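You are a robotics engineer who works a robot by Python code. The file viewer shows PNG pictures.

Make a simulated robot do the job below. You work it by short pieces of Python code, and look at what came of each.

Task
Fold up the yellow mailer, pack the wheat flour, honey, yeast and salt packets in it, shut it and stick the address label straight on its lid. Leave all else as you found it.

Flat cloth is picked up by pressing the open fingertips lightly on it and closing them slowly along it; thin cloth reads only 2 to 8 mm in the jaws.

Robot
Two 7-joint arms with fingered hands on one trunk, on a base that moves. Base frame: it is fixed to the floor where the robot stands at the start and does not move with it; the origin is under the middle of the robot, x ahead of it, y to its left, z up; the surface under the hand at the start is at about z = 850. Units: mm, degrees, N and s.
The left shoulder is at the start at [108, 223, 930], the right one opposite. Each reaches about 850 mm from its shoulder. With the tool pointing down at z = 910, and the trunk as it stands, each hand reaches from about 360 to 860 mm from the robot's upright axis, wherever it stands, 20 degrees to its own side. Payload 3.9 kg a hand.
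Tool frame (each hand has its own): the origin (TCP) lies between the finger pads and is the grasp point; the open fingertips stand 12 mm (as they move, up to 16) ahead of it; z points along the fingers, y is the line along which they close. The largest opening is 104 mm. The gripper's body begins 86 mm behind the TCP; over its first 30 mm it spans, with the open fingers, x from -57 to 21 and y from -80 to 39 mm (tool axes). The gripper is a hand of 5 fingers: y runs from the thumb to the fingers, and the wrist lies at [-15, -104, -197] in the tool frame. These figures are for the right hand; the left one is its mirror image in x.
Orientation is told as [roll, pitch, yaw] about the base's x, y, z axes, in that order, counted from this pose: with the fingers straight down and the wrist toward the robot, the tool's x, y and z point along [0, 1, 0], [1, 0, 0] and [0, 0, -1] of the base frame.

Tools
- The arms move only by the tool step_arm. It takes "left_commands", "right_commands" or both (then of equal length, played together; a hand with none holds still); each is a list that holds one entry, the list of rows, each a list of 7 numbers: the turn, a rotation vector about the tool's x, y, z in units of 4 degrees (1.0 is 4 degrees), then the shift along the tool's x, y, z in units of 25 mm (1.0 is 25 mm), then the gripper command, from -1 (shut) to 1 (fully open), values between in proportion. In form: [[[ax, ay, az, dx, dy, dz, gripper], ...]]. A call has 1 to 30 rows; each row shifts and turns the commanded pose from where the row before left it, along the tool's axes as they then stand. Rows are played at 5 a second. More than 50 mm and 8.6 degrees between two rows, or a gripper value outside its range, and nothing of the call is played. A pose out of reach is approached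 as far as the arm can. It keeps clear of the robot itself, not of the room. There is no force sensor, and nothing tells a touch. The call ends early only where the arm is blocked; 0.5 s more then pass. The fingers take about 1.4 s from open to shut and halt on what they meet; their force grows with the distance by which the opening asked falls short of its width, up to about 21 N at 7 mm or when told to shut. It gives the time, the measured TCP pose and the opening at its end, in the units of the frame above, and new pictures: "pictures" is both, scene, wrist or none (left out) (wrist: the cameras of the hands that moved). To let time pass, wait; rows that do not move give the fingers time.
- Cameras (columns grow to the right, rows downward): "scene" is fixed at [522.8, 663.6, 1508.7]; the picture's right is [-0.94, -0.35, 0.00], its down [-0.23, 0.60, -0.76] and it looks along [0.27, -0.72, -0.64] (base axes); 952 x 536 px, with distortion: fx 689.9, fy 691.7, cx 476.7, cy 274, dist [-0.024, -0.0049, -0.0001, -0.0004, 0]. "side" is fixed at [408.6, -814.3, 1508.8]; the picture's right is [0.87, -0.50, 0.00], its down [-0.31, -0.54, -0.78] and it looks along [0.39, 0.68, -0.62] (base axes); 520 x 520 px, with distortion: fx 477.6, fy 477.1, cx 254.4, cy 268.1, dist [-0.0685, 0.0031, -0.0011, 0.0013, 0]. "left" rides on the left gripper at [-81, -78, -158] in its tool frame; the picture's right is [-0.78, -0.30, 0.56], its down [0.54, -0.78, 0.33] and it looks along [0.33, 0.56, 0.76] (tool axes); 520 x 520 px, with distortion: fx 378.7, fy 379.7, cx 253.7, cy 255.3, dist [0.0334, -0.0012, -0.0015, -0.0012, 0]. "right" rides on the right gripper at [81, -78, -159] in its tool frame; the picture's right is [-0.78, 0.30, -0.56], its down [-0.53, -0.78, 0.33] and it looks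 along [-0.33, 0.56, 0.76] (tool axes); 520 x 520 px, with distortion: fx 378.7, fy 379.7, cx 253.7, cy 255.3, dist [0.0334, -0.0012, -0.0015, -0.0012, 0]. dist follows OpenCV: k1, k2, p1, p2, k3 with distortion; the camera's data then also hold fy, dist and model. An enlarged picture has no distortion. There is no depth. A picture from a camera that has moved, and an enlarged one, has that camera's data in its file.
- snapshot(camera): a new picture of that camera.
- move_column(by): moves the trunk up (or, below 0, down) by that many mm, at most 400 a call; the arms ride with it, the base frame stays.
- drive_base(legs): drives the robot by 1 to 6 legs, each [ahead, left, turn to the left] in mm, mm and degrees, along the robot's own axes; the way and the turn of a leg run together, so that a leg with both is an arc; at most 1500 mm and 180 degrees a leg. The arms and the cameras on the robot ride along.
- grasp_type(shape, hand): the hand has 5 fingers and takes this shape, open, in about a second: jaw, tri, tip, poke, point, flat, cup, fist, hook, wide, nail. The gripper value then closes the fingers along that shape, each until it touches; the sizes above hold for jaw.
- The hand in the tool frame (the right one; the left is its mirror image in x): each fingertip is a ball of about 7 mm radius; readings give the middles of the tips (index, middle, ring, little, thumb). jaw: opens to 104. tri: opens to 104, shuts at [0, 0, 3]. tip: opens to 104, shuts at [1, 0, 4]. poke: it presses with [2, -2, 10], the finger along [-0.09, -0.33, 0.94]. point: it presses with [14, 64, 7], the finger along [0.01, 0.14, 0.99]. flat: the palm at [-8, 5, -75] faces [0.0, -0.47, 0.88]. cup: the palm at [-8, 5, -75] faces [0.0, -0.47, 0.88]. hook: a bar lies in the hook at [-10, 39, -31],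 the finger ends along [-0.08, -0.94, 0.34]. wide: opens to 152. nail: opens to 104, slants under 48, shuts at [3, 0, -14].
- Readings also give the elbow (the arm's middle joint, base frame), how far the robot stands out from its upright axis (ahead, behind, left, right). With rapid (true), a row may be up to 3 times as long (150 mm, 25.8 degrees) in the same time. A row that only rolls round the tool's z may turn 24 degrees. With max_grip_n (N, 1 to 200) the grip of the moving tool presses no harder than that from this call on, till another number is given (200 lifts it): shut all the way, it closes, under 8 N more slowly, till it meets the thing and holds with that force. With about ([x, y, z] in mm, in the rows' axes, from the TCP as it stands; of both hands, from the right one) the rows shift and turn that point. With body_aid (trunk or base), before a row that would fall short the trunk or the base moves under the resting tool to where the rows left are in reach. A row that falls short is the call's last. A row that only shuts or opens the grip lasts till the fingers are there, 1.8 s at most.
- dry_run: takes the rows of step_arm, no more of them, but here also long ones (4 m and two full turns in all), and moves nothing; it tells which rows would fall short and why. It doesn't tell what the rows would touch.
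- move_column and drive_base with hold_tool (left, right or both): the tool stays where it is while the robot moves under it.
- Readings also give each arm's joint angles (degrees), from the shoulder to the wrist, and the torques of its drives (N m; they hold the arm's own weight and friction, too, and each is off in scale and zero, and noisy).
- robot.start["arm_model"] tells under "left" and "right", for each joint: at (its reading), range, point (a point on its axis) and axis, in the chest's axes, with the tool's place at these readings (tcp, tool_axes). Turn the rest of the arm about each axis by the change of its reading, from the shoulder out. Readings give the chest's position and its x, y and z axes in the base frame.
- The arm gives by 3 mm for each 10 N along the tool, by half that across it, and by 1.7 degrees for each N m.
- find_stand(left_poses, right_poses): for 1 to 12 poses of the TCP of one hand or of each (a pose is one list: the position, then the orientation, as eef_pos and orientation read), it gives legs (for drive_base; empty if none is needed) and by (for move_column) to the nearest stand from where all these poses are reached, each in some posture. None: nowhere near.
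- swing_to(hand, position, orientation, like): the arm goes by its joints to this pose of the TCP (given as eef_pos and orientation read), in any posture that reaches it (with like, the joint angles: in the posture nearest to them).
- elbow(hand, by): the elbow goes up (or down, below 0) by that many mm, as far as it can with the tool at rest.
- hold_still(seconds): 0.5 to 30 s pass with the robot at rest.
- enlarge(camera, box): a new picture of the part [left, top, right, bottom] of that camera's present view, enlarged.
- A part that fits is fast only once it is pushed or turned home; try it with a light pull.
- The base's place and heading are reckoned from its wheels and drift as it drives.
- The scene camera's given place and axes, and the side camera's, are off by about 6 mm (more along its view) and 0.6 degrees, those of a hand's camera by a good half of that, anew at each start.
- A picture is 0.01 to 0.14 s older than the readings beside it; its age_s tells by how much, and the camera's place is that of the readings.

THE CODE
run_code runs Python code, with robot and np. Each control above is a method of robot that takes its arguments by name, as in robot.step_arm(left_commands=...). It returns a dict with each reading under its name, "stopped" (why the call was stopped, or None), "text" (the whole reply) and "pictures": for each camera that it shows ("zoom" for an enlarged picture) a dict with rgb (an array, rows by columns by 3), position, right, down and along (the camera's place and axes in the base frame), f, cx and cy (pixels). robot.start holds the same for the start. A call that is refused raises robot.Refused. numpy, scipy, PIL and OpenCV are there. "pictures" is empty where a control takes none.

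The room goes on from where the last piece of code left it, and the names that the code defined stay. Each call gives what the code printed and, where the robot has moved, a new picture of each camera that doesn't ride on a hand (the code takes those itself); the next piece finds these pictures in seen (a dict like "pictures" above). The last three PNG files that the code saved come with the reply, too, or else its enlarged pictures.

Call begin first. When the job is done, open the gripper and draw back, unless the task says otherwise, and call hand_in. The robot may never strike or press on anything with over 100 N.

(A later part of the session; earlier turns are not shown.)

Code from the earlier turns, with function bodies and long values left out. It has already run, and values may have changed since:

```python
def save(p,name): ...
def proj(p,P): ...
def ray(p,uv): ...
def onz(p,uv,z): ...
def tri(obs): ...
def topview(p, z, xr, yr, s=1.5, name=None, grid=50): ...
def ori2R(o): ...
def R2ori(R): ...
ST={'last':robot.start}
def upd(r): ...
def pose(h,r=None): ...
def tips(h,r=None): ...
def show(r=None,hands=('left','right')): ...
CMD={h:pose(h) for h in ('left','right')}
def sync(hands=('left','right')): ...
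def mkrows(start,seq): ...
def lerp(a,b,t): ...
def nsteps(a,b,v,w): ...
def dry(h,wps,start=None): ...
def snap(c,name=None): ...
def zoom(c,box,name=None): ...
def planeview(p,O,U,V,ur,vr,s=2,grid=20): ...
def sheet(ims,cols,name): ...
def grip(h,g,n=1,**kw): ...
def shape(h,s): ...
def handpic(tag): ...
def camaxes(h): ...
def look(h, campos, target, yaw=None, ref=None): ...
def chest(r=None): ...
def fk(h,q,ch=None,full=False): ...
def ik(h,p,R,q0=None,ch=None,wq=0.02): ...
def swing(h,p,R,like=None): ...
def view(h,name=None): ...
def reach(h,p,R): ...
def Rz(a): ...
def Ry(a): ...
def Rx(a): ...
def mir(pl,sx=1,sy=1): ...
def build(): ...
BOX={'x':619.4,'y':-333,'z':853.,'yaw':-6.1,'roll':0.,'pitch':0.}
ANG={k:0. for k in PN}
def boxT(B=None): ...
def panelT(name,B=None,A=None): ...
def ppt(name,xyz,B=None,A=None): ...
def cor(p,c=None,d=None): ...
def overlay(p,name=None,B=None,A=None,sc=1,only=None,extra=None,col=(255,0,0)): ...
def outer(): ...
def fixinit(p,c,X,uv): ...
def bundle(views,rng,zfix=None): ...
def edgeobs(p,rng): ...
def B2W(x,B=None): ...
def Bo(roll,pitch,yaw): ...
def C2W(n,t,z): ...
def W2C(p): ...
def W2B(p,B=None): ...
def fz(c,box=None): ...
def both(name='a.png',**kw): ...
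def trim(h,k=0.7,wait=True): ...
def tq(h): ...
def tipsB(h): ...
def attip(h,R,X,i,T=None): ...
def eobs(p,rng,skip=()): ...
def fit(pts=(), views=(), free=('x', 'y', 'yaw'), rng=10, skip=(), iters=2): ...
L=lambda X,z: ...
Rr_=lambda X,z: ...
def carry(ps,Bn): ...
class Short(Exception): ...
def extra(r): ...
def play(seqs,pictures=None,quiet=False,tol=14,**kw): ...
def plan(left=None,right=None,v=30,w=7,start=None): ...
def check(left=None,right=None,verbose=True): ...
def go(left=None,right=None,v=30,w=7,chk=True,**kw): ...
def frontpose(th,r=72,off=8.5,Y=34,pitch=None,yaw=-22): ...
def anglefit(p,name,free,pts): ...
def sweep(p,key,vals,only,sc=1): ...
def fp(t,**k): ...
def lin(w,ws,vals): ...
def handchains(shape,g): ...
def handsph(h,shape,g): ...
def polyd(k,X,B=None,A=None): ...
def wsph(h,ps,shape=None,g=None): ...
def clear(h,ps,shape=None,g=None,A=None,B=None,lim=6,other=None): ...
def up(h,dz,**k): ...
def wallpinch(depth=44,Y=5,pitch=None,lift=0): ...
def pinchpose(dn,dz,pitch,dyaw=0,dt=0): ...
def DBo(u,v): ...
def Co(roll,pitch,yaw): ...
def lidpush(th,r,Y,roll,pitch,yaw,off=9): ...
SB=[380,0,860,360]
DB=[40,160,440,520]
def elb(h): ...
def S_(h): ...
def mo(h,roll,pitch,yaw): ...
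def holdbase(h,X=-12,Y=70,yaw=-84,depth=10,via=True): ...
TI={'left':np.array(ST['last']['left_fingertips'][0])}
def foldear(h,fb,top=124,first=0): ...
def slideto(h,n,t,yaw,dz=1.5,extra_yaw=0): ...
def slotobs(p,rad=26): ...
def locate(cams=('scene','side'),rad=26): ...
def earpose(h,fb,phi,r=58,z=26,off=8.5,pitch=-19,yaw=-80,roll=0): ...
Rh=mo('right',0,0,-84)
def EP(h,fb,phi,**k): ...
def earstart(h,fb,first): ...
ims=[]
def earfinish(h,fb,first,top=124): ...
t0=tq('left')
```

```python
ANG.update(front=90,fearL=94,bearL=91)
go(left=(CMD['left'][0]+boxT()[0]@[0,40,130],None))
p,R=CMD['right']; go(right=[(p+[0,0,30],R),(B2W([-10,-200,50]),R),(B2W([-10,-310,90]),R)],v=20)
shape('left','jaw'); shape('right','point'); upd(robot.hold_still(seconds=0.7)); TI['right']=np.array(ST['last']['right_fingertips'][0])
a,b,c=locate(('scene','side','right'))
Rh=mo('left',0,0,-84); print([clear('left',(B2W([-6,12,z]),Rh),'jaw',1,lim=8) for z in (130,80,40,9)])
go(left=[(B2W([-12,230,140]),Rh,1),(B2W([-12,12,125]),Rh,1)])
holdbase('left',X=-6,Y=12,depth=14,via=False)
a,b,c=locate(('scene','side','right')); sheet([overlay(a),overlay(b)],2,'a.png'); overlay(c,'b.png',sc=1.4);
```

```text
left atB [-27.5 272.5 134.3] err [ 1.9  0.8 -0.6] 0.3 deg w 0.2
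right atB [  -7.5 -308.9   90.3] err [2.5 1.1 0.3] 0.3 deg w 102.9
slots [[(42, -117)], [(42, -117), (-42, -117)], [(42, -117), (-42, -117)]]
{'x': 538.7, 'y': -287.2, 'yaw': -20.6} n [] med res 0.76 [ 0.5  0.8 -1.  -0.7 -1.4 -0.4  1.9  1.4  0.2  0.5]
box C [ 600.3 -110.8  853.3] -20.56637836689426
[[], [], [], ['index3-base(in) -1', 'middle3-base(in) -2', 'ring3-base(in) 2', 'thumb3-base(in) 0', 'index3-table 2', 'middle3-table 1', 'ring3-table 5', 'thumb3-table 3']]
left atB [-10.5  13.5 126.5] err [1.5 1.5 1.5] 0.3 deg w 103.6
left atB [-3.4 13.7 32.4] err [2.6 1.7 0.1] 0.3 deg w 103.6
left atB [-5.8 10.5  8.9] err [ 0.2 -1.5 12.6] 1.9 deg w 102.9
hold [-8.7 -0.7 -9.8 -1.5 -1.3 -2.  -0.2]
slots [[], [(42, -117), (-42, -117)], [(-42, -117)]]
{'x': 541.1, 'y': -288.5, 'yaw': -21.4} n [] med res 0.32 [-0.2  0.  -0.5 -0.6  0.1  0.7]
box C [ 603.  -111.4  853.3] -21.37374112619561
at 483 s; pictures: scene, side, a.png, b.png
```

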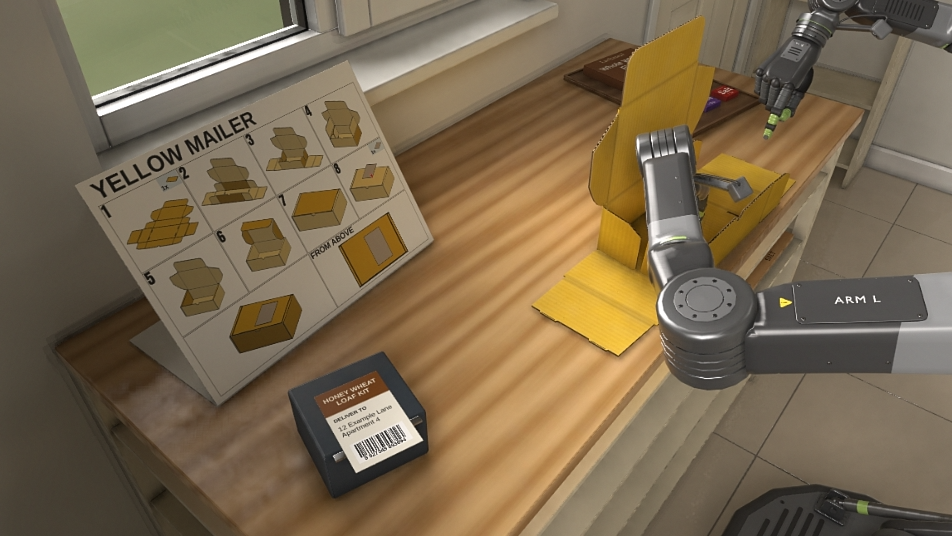

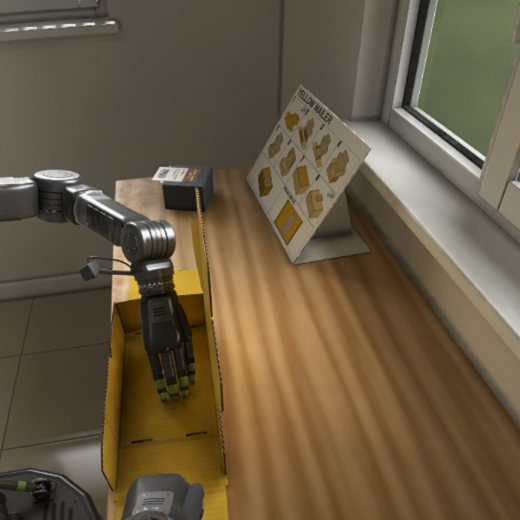

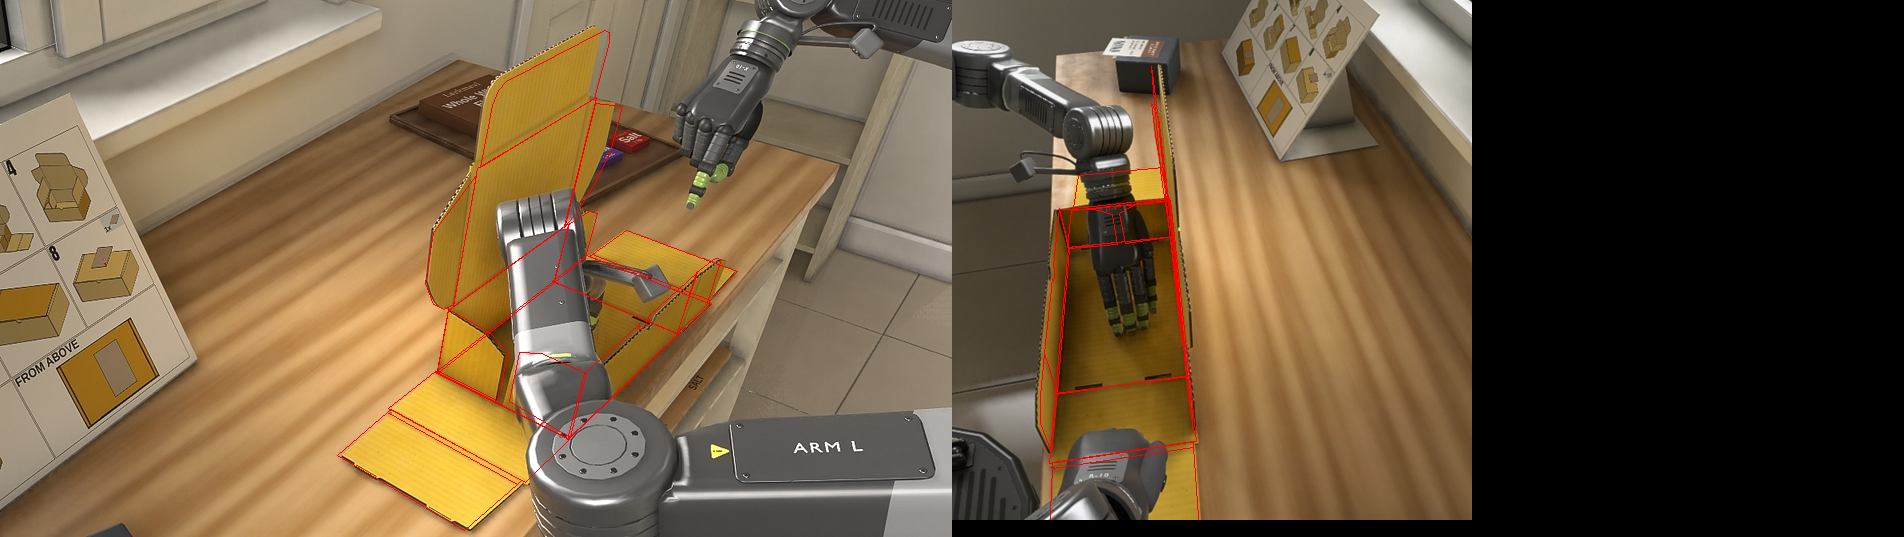

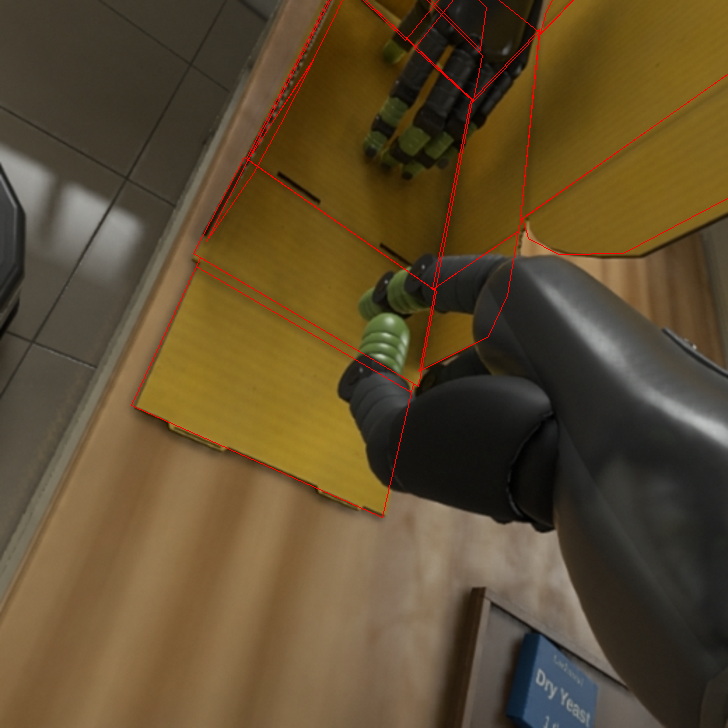

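```python
BOX['yaw']=-21.0; ANG.update(back=90.5,lid=-1)
earstart('right',1,0); t0=tq('right')
go(right=[EP('right',1,t) for t in (12,24,36)],v=5); ANG['bearR']=36; c=fz('right'); overlay(c,'b.png')
o=slotobs(c); print([(x[2],x[3]-proj(c,ppt('base',x[2]))[0]) for x in o])
```

```text
right atB [ 106.5 -279.8    4.8] err [0.2 0.7 0.4] 0.5 deg w 0.0
right atB [ 104.6 -238.8    3.9] err [ 0.3 -0.3 -0.5] 0.4 deg w 0.0
right atB [  58.9 -232.8    3.8] err [ 0.6  0.1 -0.2] 0.3 deg w 95.8
[((42, -117), array([-2.4, -2.2]))]
at 490 s; pictures: scene, side, b.png
```

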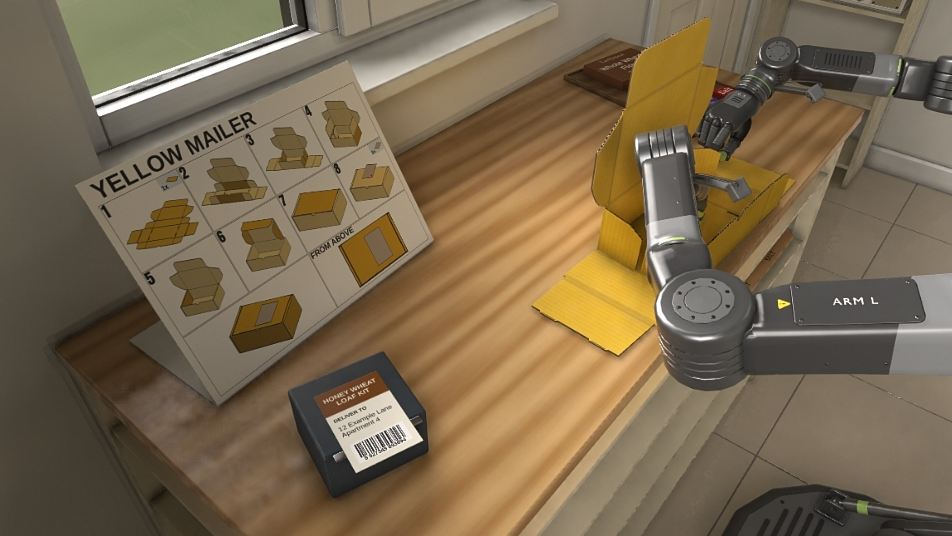

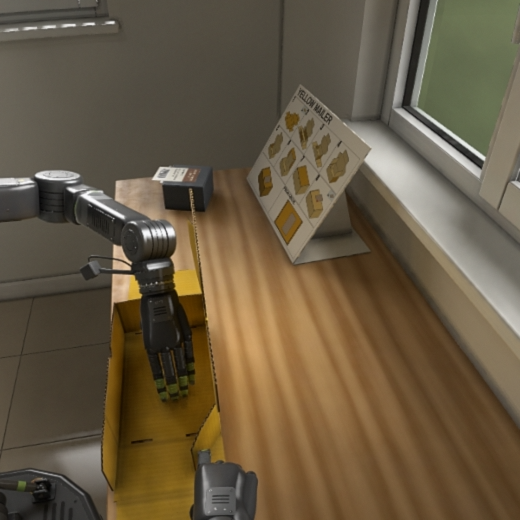

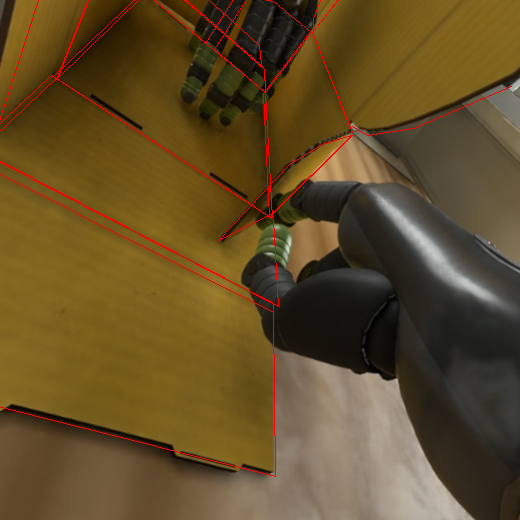

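```python
earfinish('right',1,40); import shutil; shutil.copy('a.png','b.png')
go(right=(CMD['right'][0]+boxT()[0]@[0,-60,50],None))
earstart('right',-1,0); t0=tq('right')
earfinish('right',-1,0,top=122)
```

```text
right atB [  16.8 -193.5    3.7] err [ 0.3  1.1 -0. ] 0.3 deg w 0.1
[-4.   0.5  1.3  0.1 -0.4  0.5  0.1] [15.5, 62.5, 0.4]
right atB [  19.5 -155.5    4.1] err [-0.   0.1  0.3] 0.4 deg w 0.1
[-3.8 -0.1  1.7  0.3 -0.4  0.8  0. ] [13.7, 63.0, -0.2]
right atB [  19.  -231.2    4. ] err [-0.7 -0.3  0.2] 0.3 deg w 95.9
right atB [  18.7 -292.1   52.5] err [-1.  -1.1 -1.3] 0.3 deg w 95.9
right atB [-111.  -279.9    6.1] err [ 0.9 -0.5  1.9] 0.2 deg w 95.9
right atB [-112.8 -238.4    4.8] err [-1.5 -2.2  0.4] 0.3 deg w 95.9
right atB [ -27.8 -195.1    4.5] err [-1.  -1.1  0.1] 0.3 deg w 95.9
[ 4.9 -2.4  0.9  0.6  0.3  0.2  0. ] [12.4, 62.3, 0.2]
right atB [ -30.7 -159.2    3.9] err [-1.5 -2.3 -0.5] 0.3 deg w 0.0
[ 4.6 -3.5  0.9  0.5  0.4  0.1 -0.1] [13.8, 62.9, -0.8]
right atB [ -30.7 -230.9    3. ] err [-0.8 -0.6 -1.4] 0.2 deg w 96.1
at 518 s; pictures: scene, side, b.png, a.png
```

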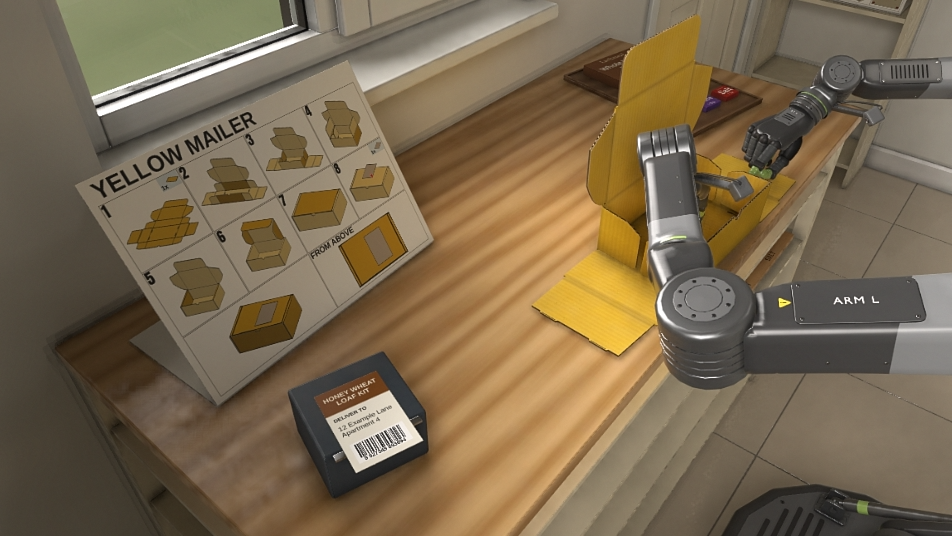

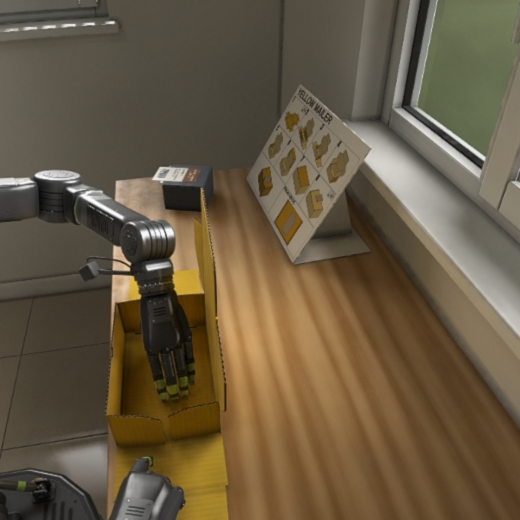

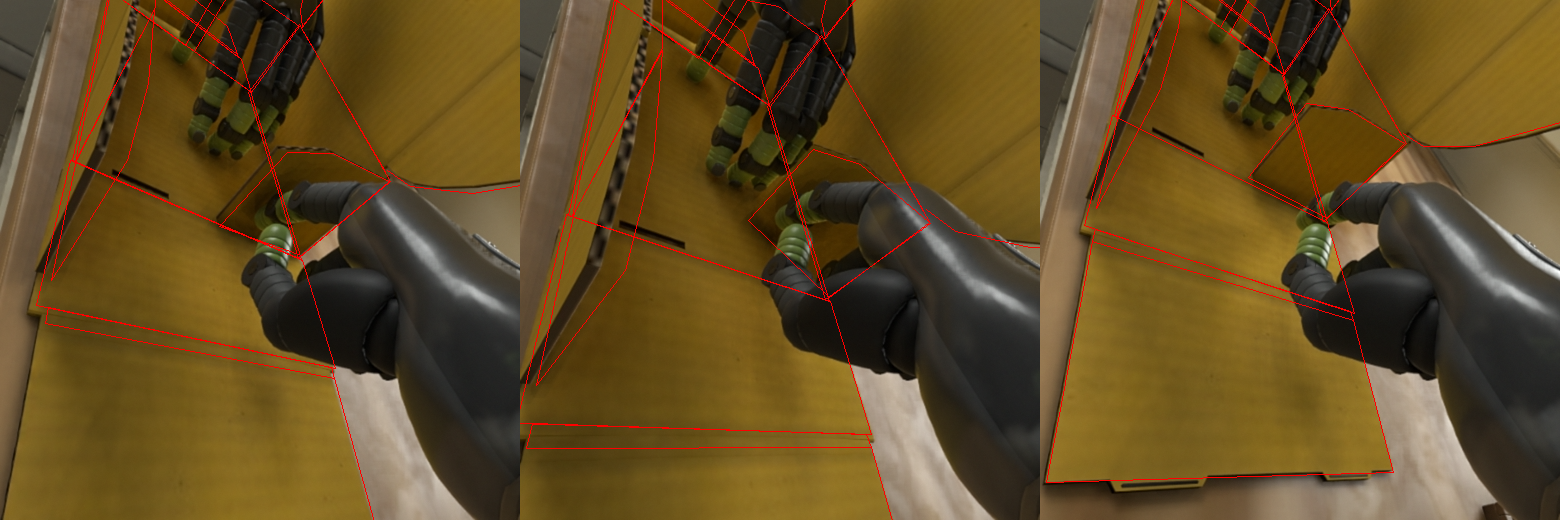

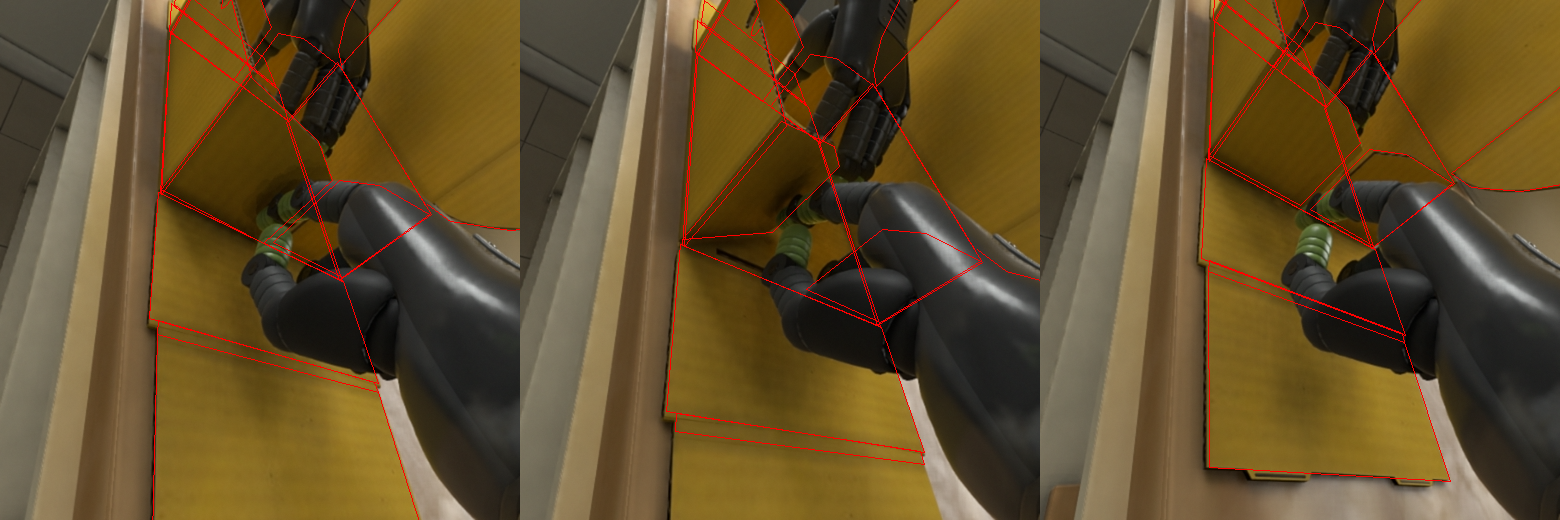

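```python
ANG.update(back=89,lid=-1,fearR=93,bearR=91)
p,R=CMD['left']; go(left=[(p+[0,0,30],R),(B2W([-15,20,135]),R),(B2W([-40,200,170]),mo('left',0,0,-60))],v=20)
Rp=Bo(0,0,25); F=lambda X,z:attip('right',Rp,B2W([X,-255,z]),0,TI['right'])
go(right=[(CMD['right'][0]+boxT()[0]@[0,-40,50],None),F(92,50),F(92,14)]); trim('right'); go(right=F(92,3),v=5)
Bn=dict(BOX); piv=B2W([0,90,0]); c=piv+Rz(-12)@(B2W([0,0,0])-piv); Bn.update(x=c[0],y=c[1],yaw=BOX['yaw']-12)
f0=F(80.5,3); go(right=[f0,carry(f0,Bn)],v=6,w=2); BOX.update(Bn)
go(right=(CMD['right'][0]+boxT()[0]@[8,0,0]+[0,0,60],None))
a=fz('scene',SB); b=fz('side',DB); c=fz('right')
FOLD=('front','fearL','fearR','bearL','bearR','dustL','dustR','tuck')
fit(views=[a,b,c],rng=20,iters=4,skip=FOLD); sheet([overlay(a),overlay(b)],2,'a.png'); print(W2C(B2W([0,0,0])),W2C(B2W([-45,-283,0])))
```

```text
left atB [-41.2 200.6 171.3] err [-1.2  0.6  1.3] 0.3 deg w 103.7
right atB [  39.7 -294.6   14.7] err [-1.1 -2.   0.5] 0.3 deg w 96.1
right atB [  40.3 -292.3    2.7] err [-0.5  0.2 -0.5] 0.4 deg w 96.1
right atB [ -49.6 -290.4    1.9] err [ 1.3 -0.1 -1.3] 0.5 deg w 96.1
right atB [  36.9 -291.8   63.7] err [-0.4  0.8  0.5] 0.5 deg w 0.0
{'x': 524.1, 'y': -276.5, 'yaw': -32.1} n [34, 18, 12] med res 0.42 
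[ 583.1 -105.1  853.3] [ 468.9 -367.9  853.3]
at 534 s; pictures: scene, side, a.png
```

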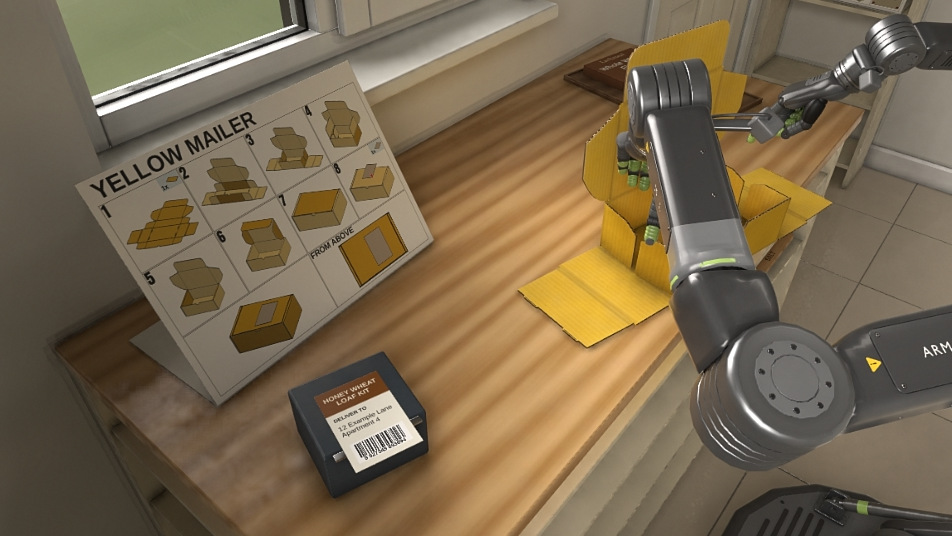

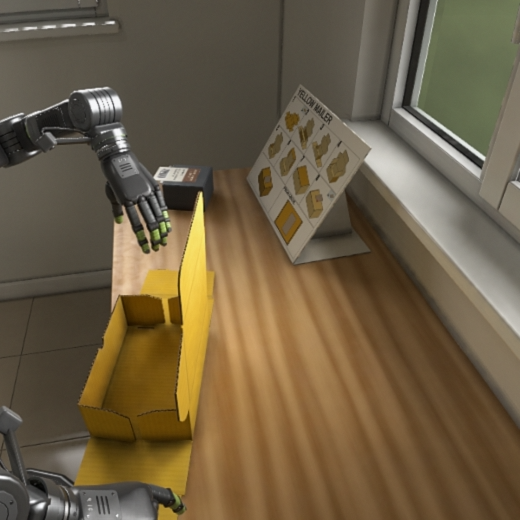

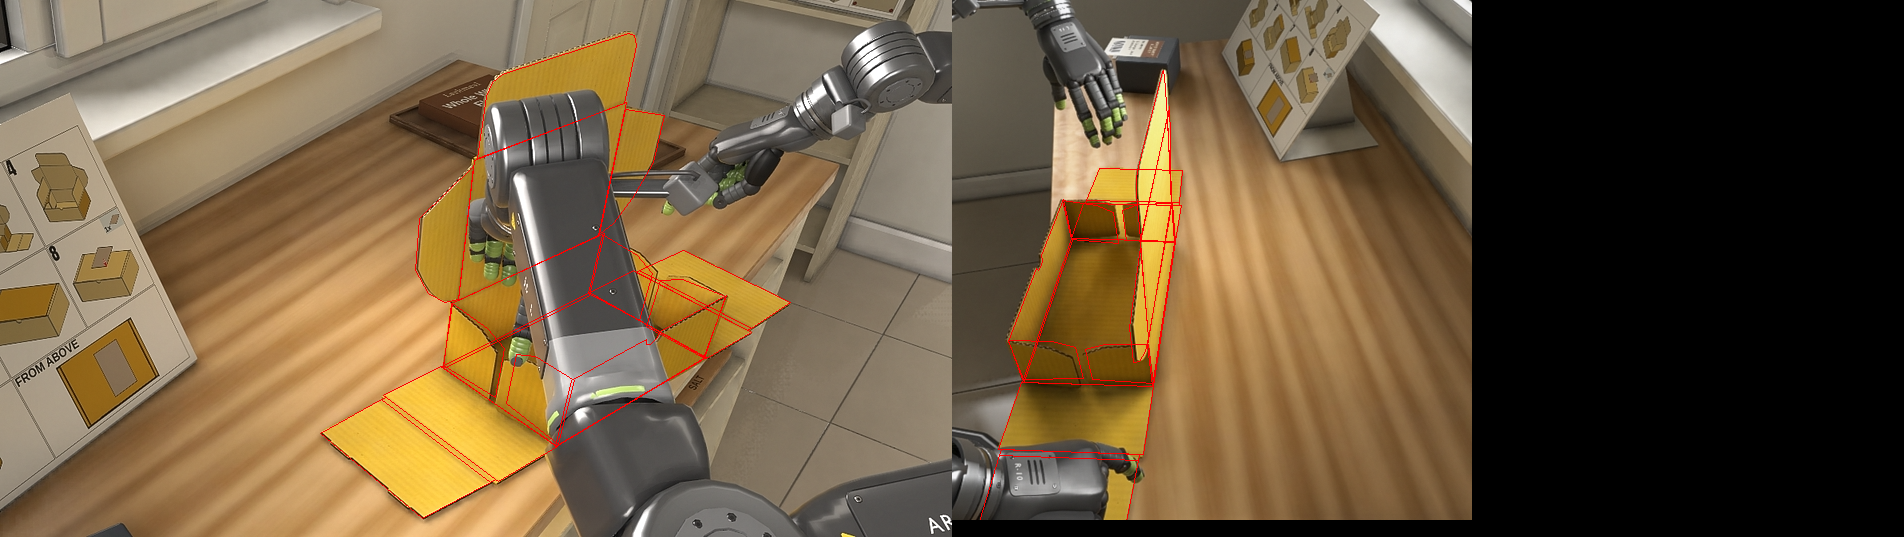

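```python
ANG.update(fearR=84,bearR=90,fearL=93,bearL=90)
shape('right','nail'); grip('right',-0.12); upd(robot.hold_still(seconds=0.6)); TTh={'right':np.array(ST['last']['right_fingertips'][4])}; print(TTh)
def sideA(h,th,s):
    n='L' if h=='left' else 'R'; return {**ANG,'side'+n:th,'spine'+n:s/2,'inner'+n:s/2}
def sidepose(h,th,s,r=283,off=8.5,X=-36,pitch=None,yaw=-80):
    A=sideA(h,th,s); P=ppt('inner'+('L' if h=='left' else 'R'),(X,S_(h)*r,-1.5-off),None,A)
    pitch=np.interp(th+s,[0,80,170,210],[-27,-6,-5,5]) if pitch is None else pitch
    return attip(h,mo(h,0,pitch,yaw),P,4,TTh[h])
HL=(B2W([-12,52,10]),mo('left',0,0,-74)); print(clear('left',HL,'jaw',0,lim=10),ik('left',*HL))
q=None
SEQ=[(0,0),(12,1),(25,3),(40,5),(55,7),(70,8),(85,9),(90,20),(90,40),(90,60),(90,80),(90,100),(90,115)]
for th,s in SEQ:
    ps=sidepose('right',th,s); q,e1,_=ik('right',*ps,q0=q)
    print(th,s,q,round(e1,1),clear('right',ps,A=sideA('right',th,s),lim=5,other=wsph('left',HL,'jaw',0)))
```

```text
{'right': array([  0.9, -30.5, -12.8])}
['index3-base(in) -1', 'middle3-base(in) -1', 'ring3-base(in) 3', 'thumb3-base(in) -1', 'index3-table 2', 'middle3-table 2', 'ring3-table 6', 'thumb3-table 2'] (array([ 75.7,  34.1, -72.3,  92.4,  95.7, -66.5, -37. ]), np.float64(0.0037026848923359334), np.float64(0.0015548103250955026))
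0 0 [  4.1  74.  -15.6 115.2 125.9 -39.6 -68.5] 0.0 ['thumb2-innerR(out) 3', 'thumb3-innerR(out) -2']
12 1 [  9.   76.7 -14.7 118.7 120.1 -42.  -56.7] 0.0 ['thumb2-innerR(out) 5', 'thumb3-innerR(out) -2']
25 3 [ 20.8  75.3 -17.7 121.7 111.1 -48.9 -41.4] 0.0 ['thumb3-innerR(out) -2']
40 5 [ 37.6  68.5 -23.5 123.4 101.5 -60.7 -25.5] 0.0 ['thumb3-innerR(out) -2']
55 7 [ 52.9  59.6 -31.  123.1  94.6 -71.5 -13.1] 0.0 ['thumb3-innerR(out) -1']
70 8 [ 65.   51.  -39.4 120.8  89.9 -78.2  -4.2] 0.0 ['thumb3-innerR(out) -1']
85 9 [ 71.5  44.1 -45.8 118.2  86.2 -78.8   1.2] 0.0 ['thumb3-innerR(out) -0']
90 20 [ 74.6  40.2 -50.3 116.2  83.7 -77.4   3.8] 0.0 ['thumb3-innerR(out) 0']
90 40 [ 75.9  37.  -54.3 114.4  81.  -75.4   5.5] 0.0 ['thumb3-innerR(out) 1']
90 60 [ 75.7  34.7 -57.8 113.   78.  -73.1   6.5] 0.0 ['thumb3-innerR(out) 2']
90 80 [ 74.4  33.4 -60.6 112.   75.1 -70.5   6.7] 0.0 ['thumb3-innerR(out) 2', 'index2-OTHER palm 5']
90 100 [ 75.1  31.3 -65.  109.4  73.7 -71.9   7. ] 0.0 ['thumb2-innerR(out) 3', 'thumb3-innerR(out) 2', 'index2-OTHER palm -10']
90 115 [ 75.6  30.6 -68.3 107.8  73.3 -72.7   6.9] 0.0 ['thumb2-innerR(out) -1', 'thumb3-innerR(out) -1', 'index1-OTHER palm -9']
at 537 s; pictures: scene, side
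```

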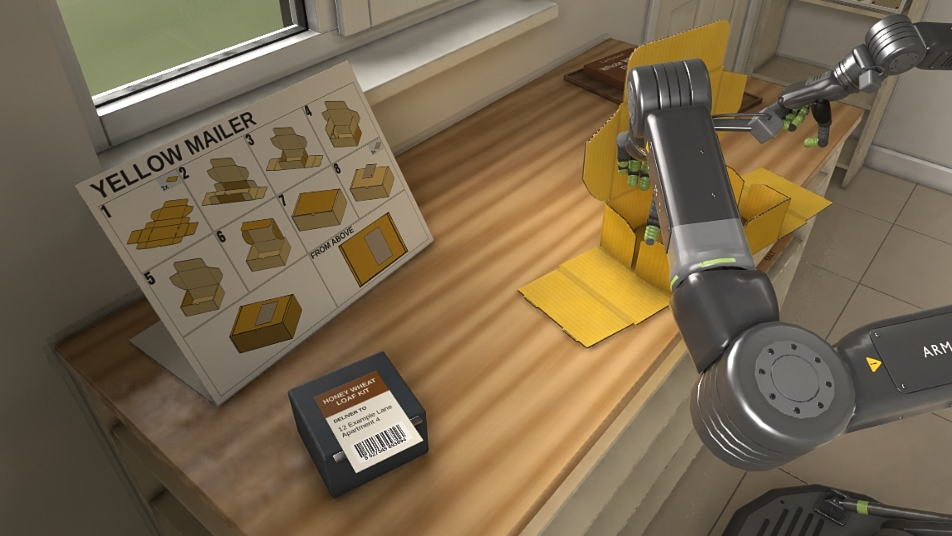

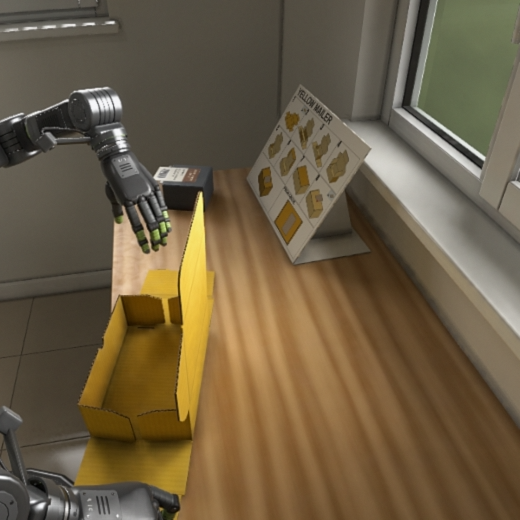

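```python
def holdin(h,X=-12,Y=63,yaw=-74,g=-0.5,depth=12):
    R=mo(h,0,0,yaw); p=B2W([X,Y*S_(h),10.8])
    go(**{h:[(p+[0,0,125],R,g),(p+[0,0,22],R,g)]}); trim(h); t0=tq(h); go(**{h:(p-[0,0,depth],R)},v=5); print('hold',tq(h)-t0)
HL=(B2W([-12,63,10]),mo('left',0,0,-74)); print(clear('left',HL,'jaw',-0.5,lim=8))
for th,s in SEQ[-4:]: print(s,clear('right',sidepose('right',th,s),A=sideA('right',th,s),lim=3,other=wsph('left',HL,'jaw',-0.5)))
holdin('left')
s0=sidepose('right',0,0,r=316,off=13)
go(right=[(s0[0]+[0,0,110],s0[1]),(s0[0]+[0,0,35],s0[1])]); trim('right')
go(right=[s0,sidepose('right',0,0,off=12.5)],v=10); c=fz('right'); overlay(c,'a.png',sc=1.5); print(tipsB('right')[4])
```

```text
['index3-base(in) -1', 'middle3-base(in) -1', 'ring3-base(in) 3', 'thumb3-base(in) -1', 'thumb1-fearL(in) 7', 'index3-table 2', 'middle3-table 2', 'ring3-table 6', 'thumb3-table 2']
60 ['thumb3-innerR(out) 2']
80 ['thumb3-innerR(out) 2', 'index2-OTHER palm 11']
100 ['thumb2-innerR(out) 3', 'thumb3-innerR(out) 2', 'index2-OTHER palm -7']
115 ['thumb2-innerR(out) -1', 'thumb3-innerR(out) -1', 'index1-OTHER palm -7']
left atB [-15.1  63.4  33.8] err [-3.1  0.4  1. ] 0.1 deg w 25.9
left atB [-11.1  61.9  12.1] err [ 0.9 -1.1 13.3] 0.3 deg w 27.7
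hold [ -8.1   0.4 -10.1  -1.2  -1.3  -1.1  -0.3]
right atB [ -27.7 -282.7   21.5] err [ 1.7  1.  -1.4] 0.3 deg w 44.8
right atB [ -30.4 -250.7  -11.4] err [-1.  -0.   0.2] 0.3 deg w 44.8
[ -36.9 -283.   -13.7]
at 549 s; pictures: scene, side, a.png
```

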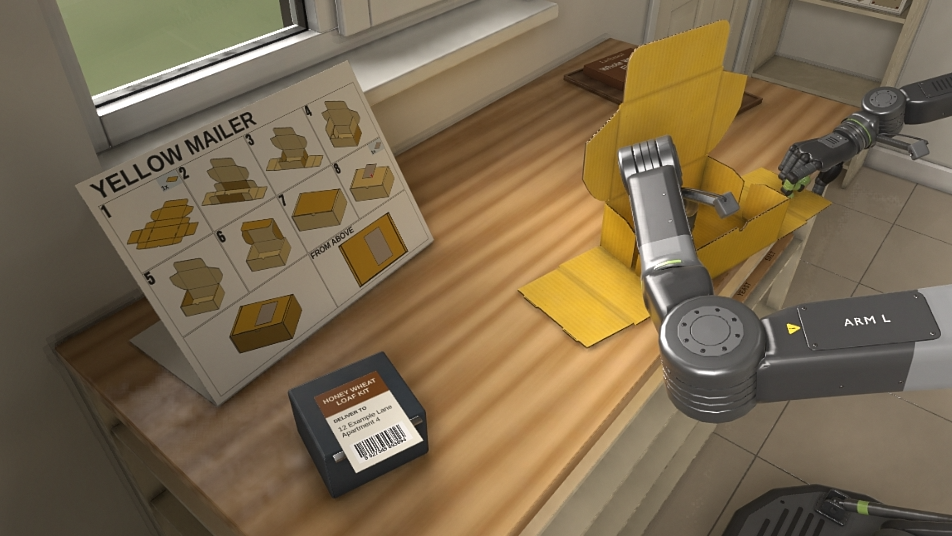

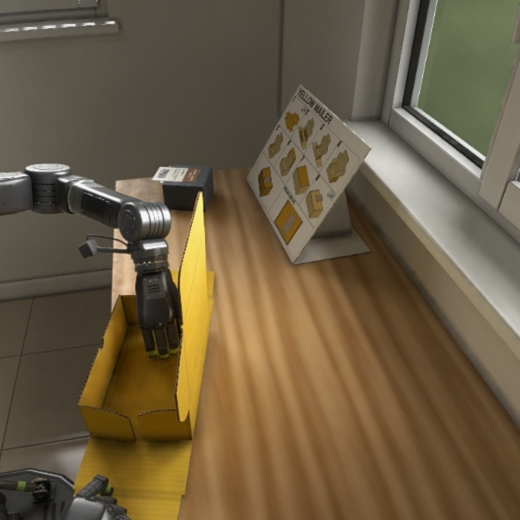

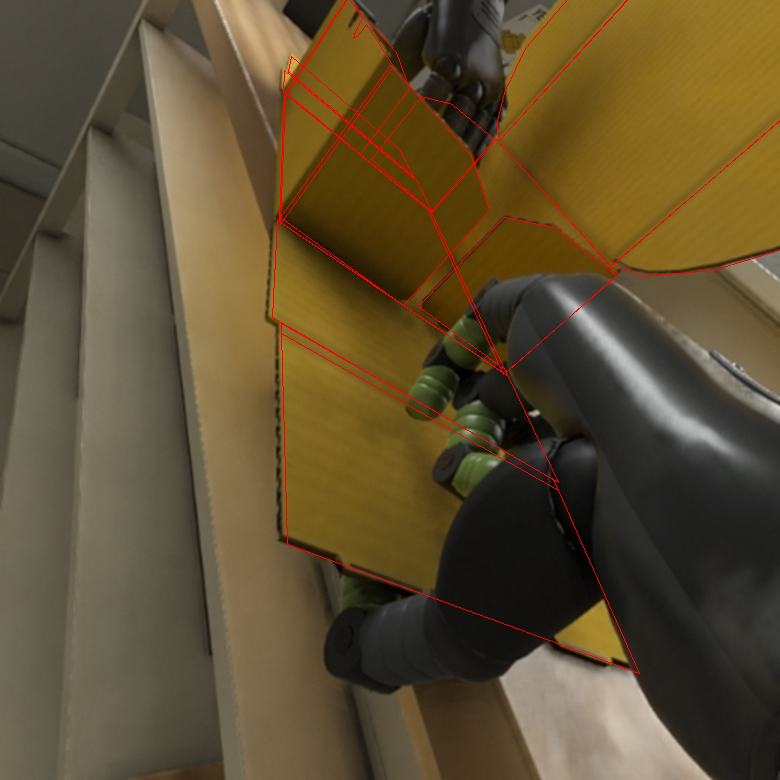

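```python
t0=tq('right')
go(right=[sidepose('right',*x) for x in [(3,0),(12,1),(25,3),(40,5)]],v=8,w=4); ANG.update(sideA('right',40,5)); i1=overlay(fz('right'),sc=1.4)
go(right=[sidepose('right',*x) for x in [(55,7),(70,8),(85,9)]],v=8,w=4); ANG.update(sideA('right',85,9)); sheet([i1,overlay(fz('right'),sc=1.4)],2,'b.png'); a,b=both()
```

```text
right atB [ -28.9 -214.8   97. ] err [ 0.5 -0.1  0.4] 0.1 deg w 46.7
right atB [ -28.3 -101.   150. ] err [ 1.4  0.5 -0.2] 0.3 deg w 46.5
at 557 s; pictures: scene, side, b.png, a.png
```

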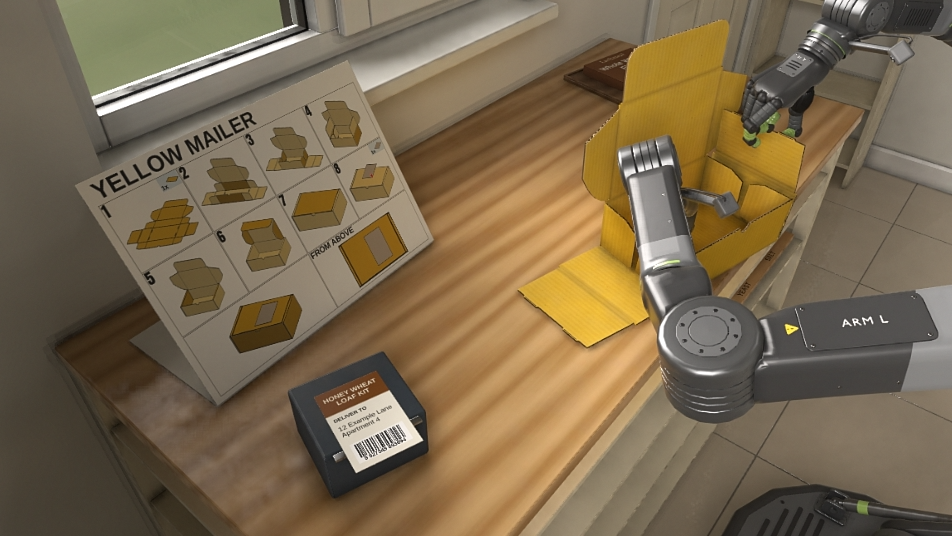

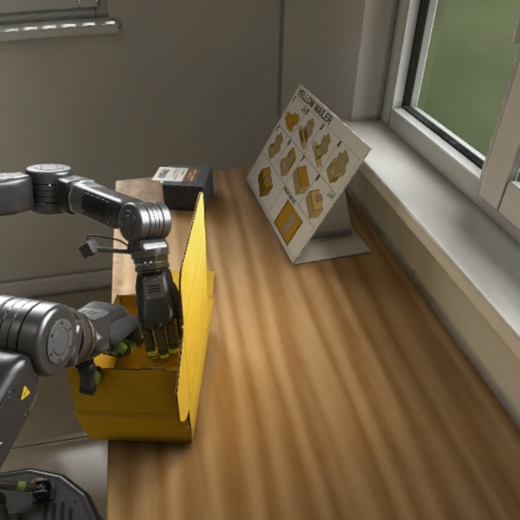

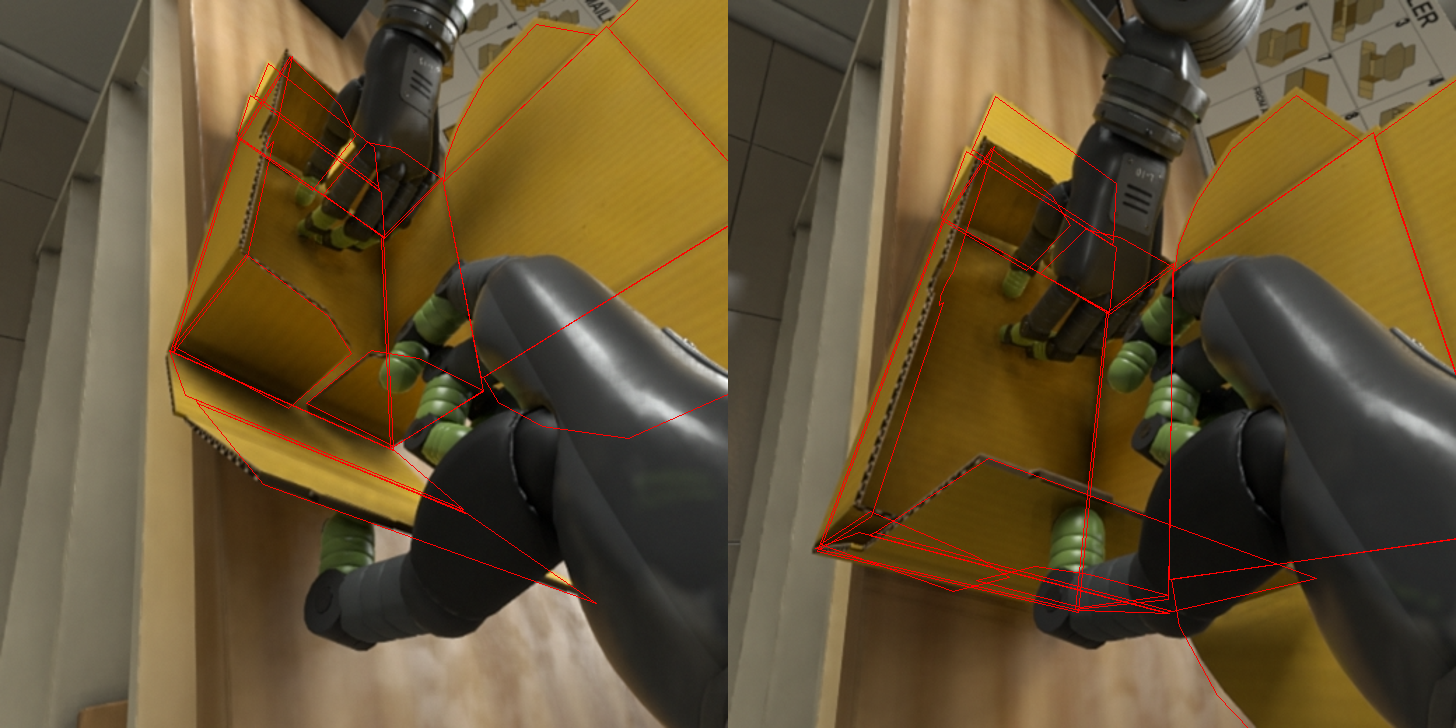

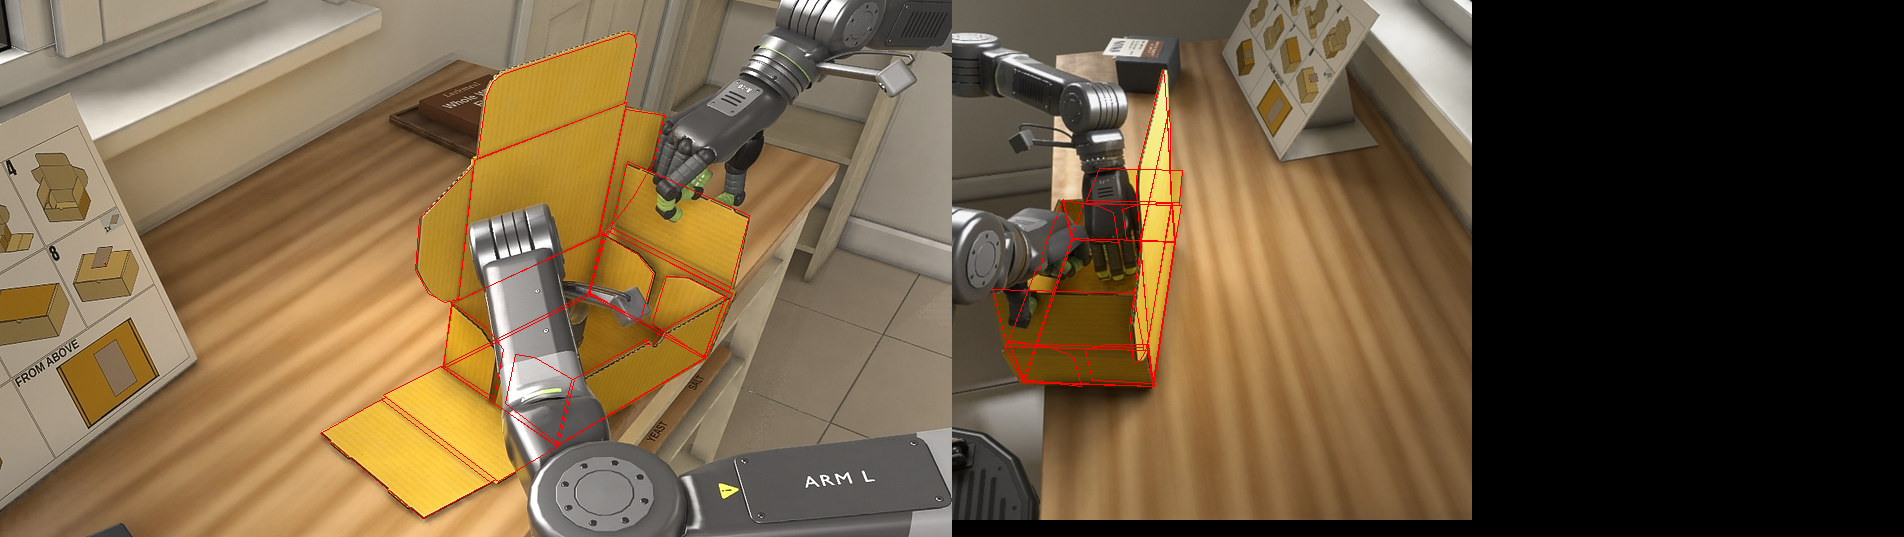

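```python
ANG.update(front=87.5,fearR=88)
go(right=[sidepose('right',*x) for x in [(89,20),(89,35),(89,50)]],v=7,w=4); ANG.update(sideA('right',89,50)); i1=overlay(fz('right'),sc=1.4); print(tq('right'))
pp=[sidepose('right',89,65,r=280),sidepose('right',89,80,r=275),sidepose('right',89,92,r=270,pitch=-8)]
print(clear('right',pp[-1],A=sideA('right',89,92),lim=3,other=wsph('left',pose('left'))))
go(right=pp,v=7,w=4); ANG.update(sideA('right',89,92)); print(tq('right')); sheet([i1,overlay(fz('right'),sc=1.4)],2,'b.png'); a,b=both()
```

```text
right atB [-29.7 -39.5 130. ] err [-0.1  1.3 -0.8] 0.5 deg w 45.4
[13.6 -0.5  5.6 -0.8 -0.2  1.   0. ]
['thumb3-innerR(out) 2', 'index2-OTHER index1 14']
right atB [-29.9 -26.6  84.1] err [-0.3  1.4 -0.5] 0.3 deg w 46.1
[13.6  0.4  5.3 -0.6 -0.2  0.5 -0.1]
at 562 s; pictures: scene, side, b.png, a.png
```

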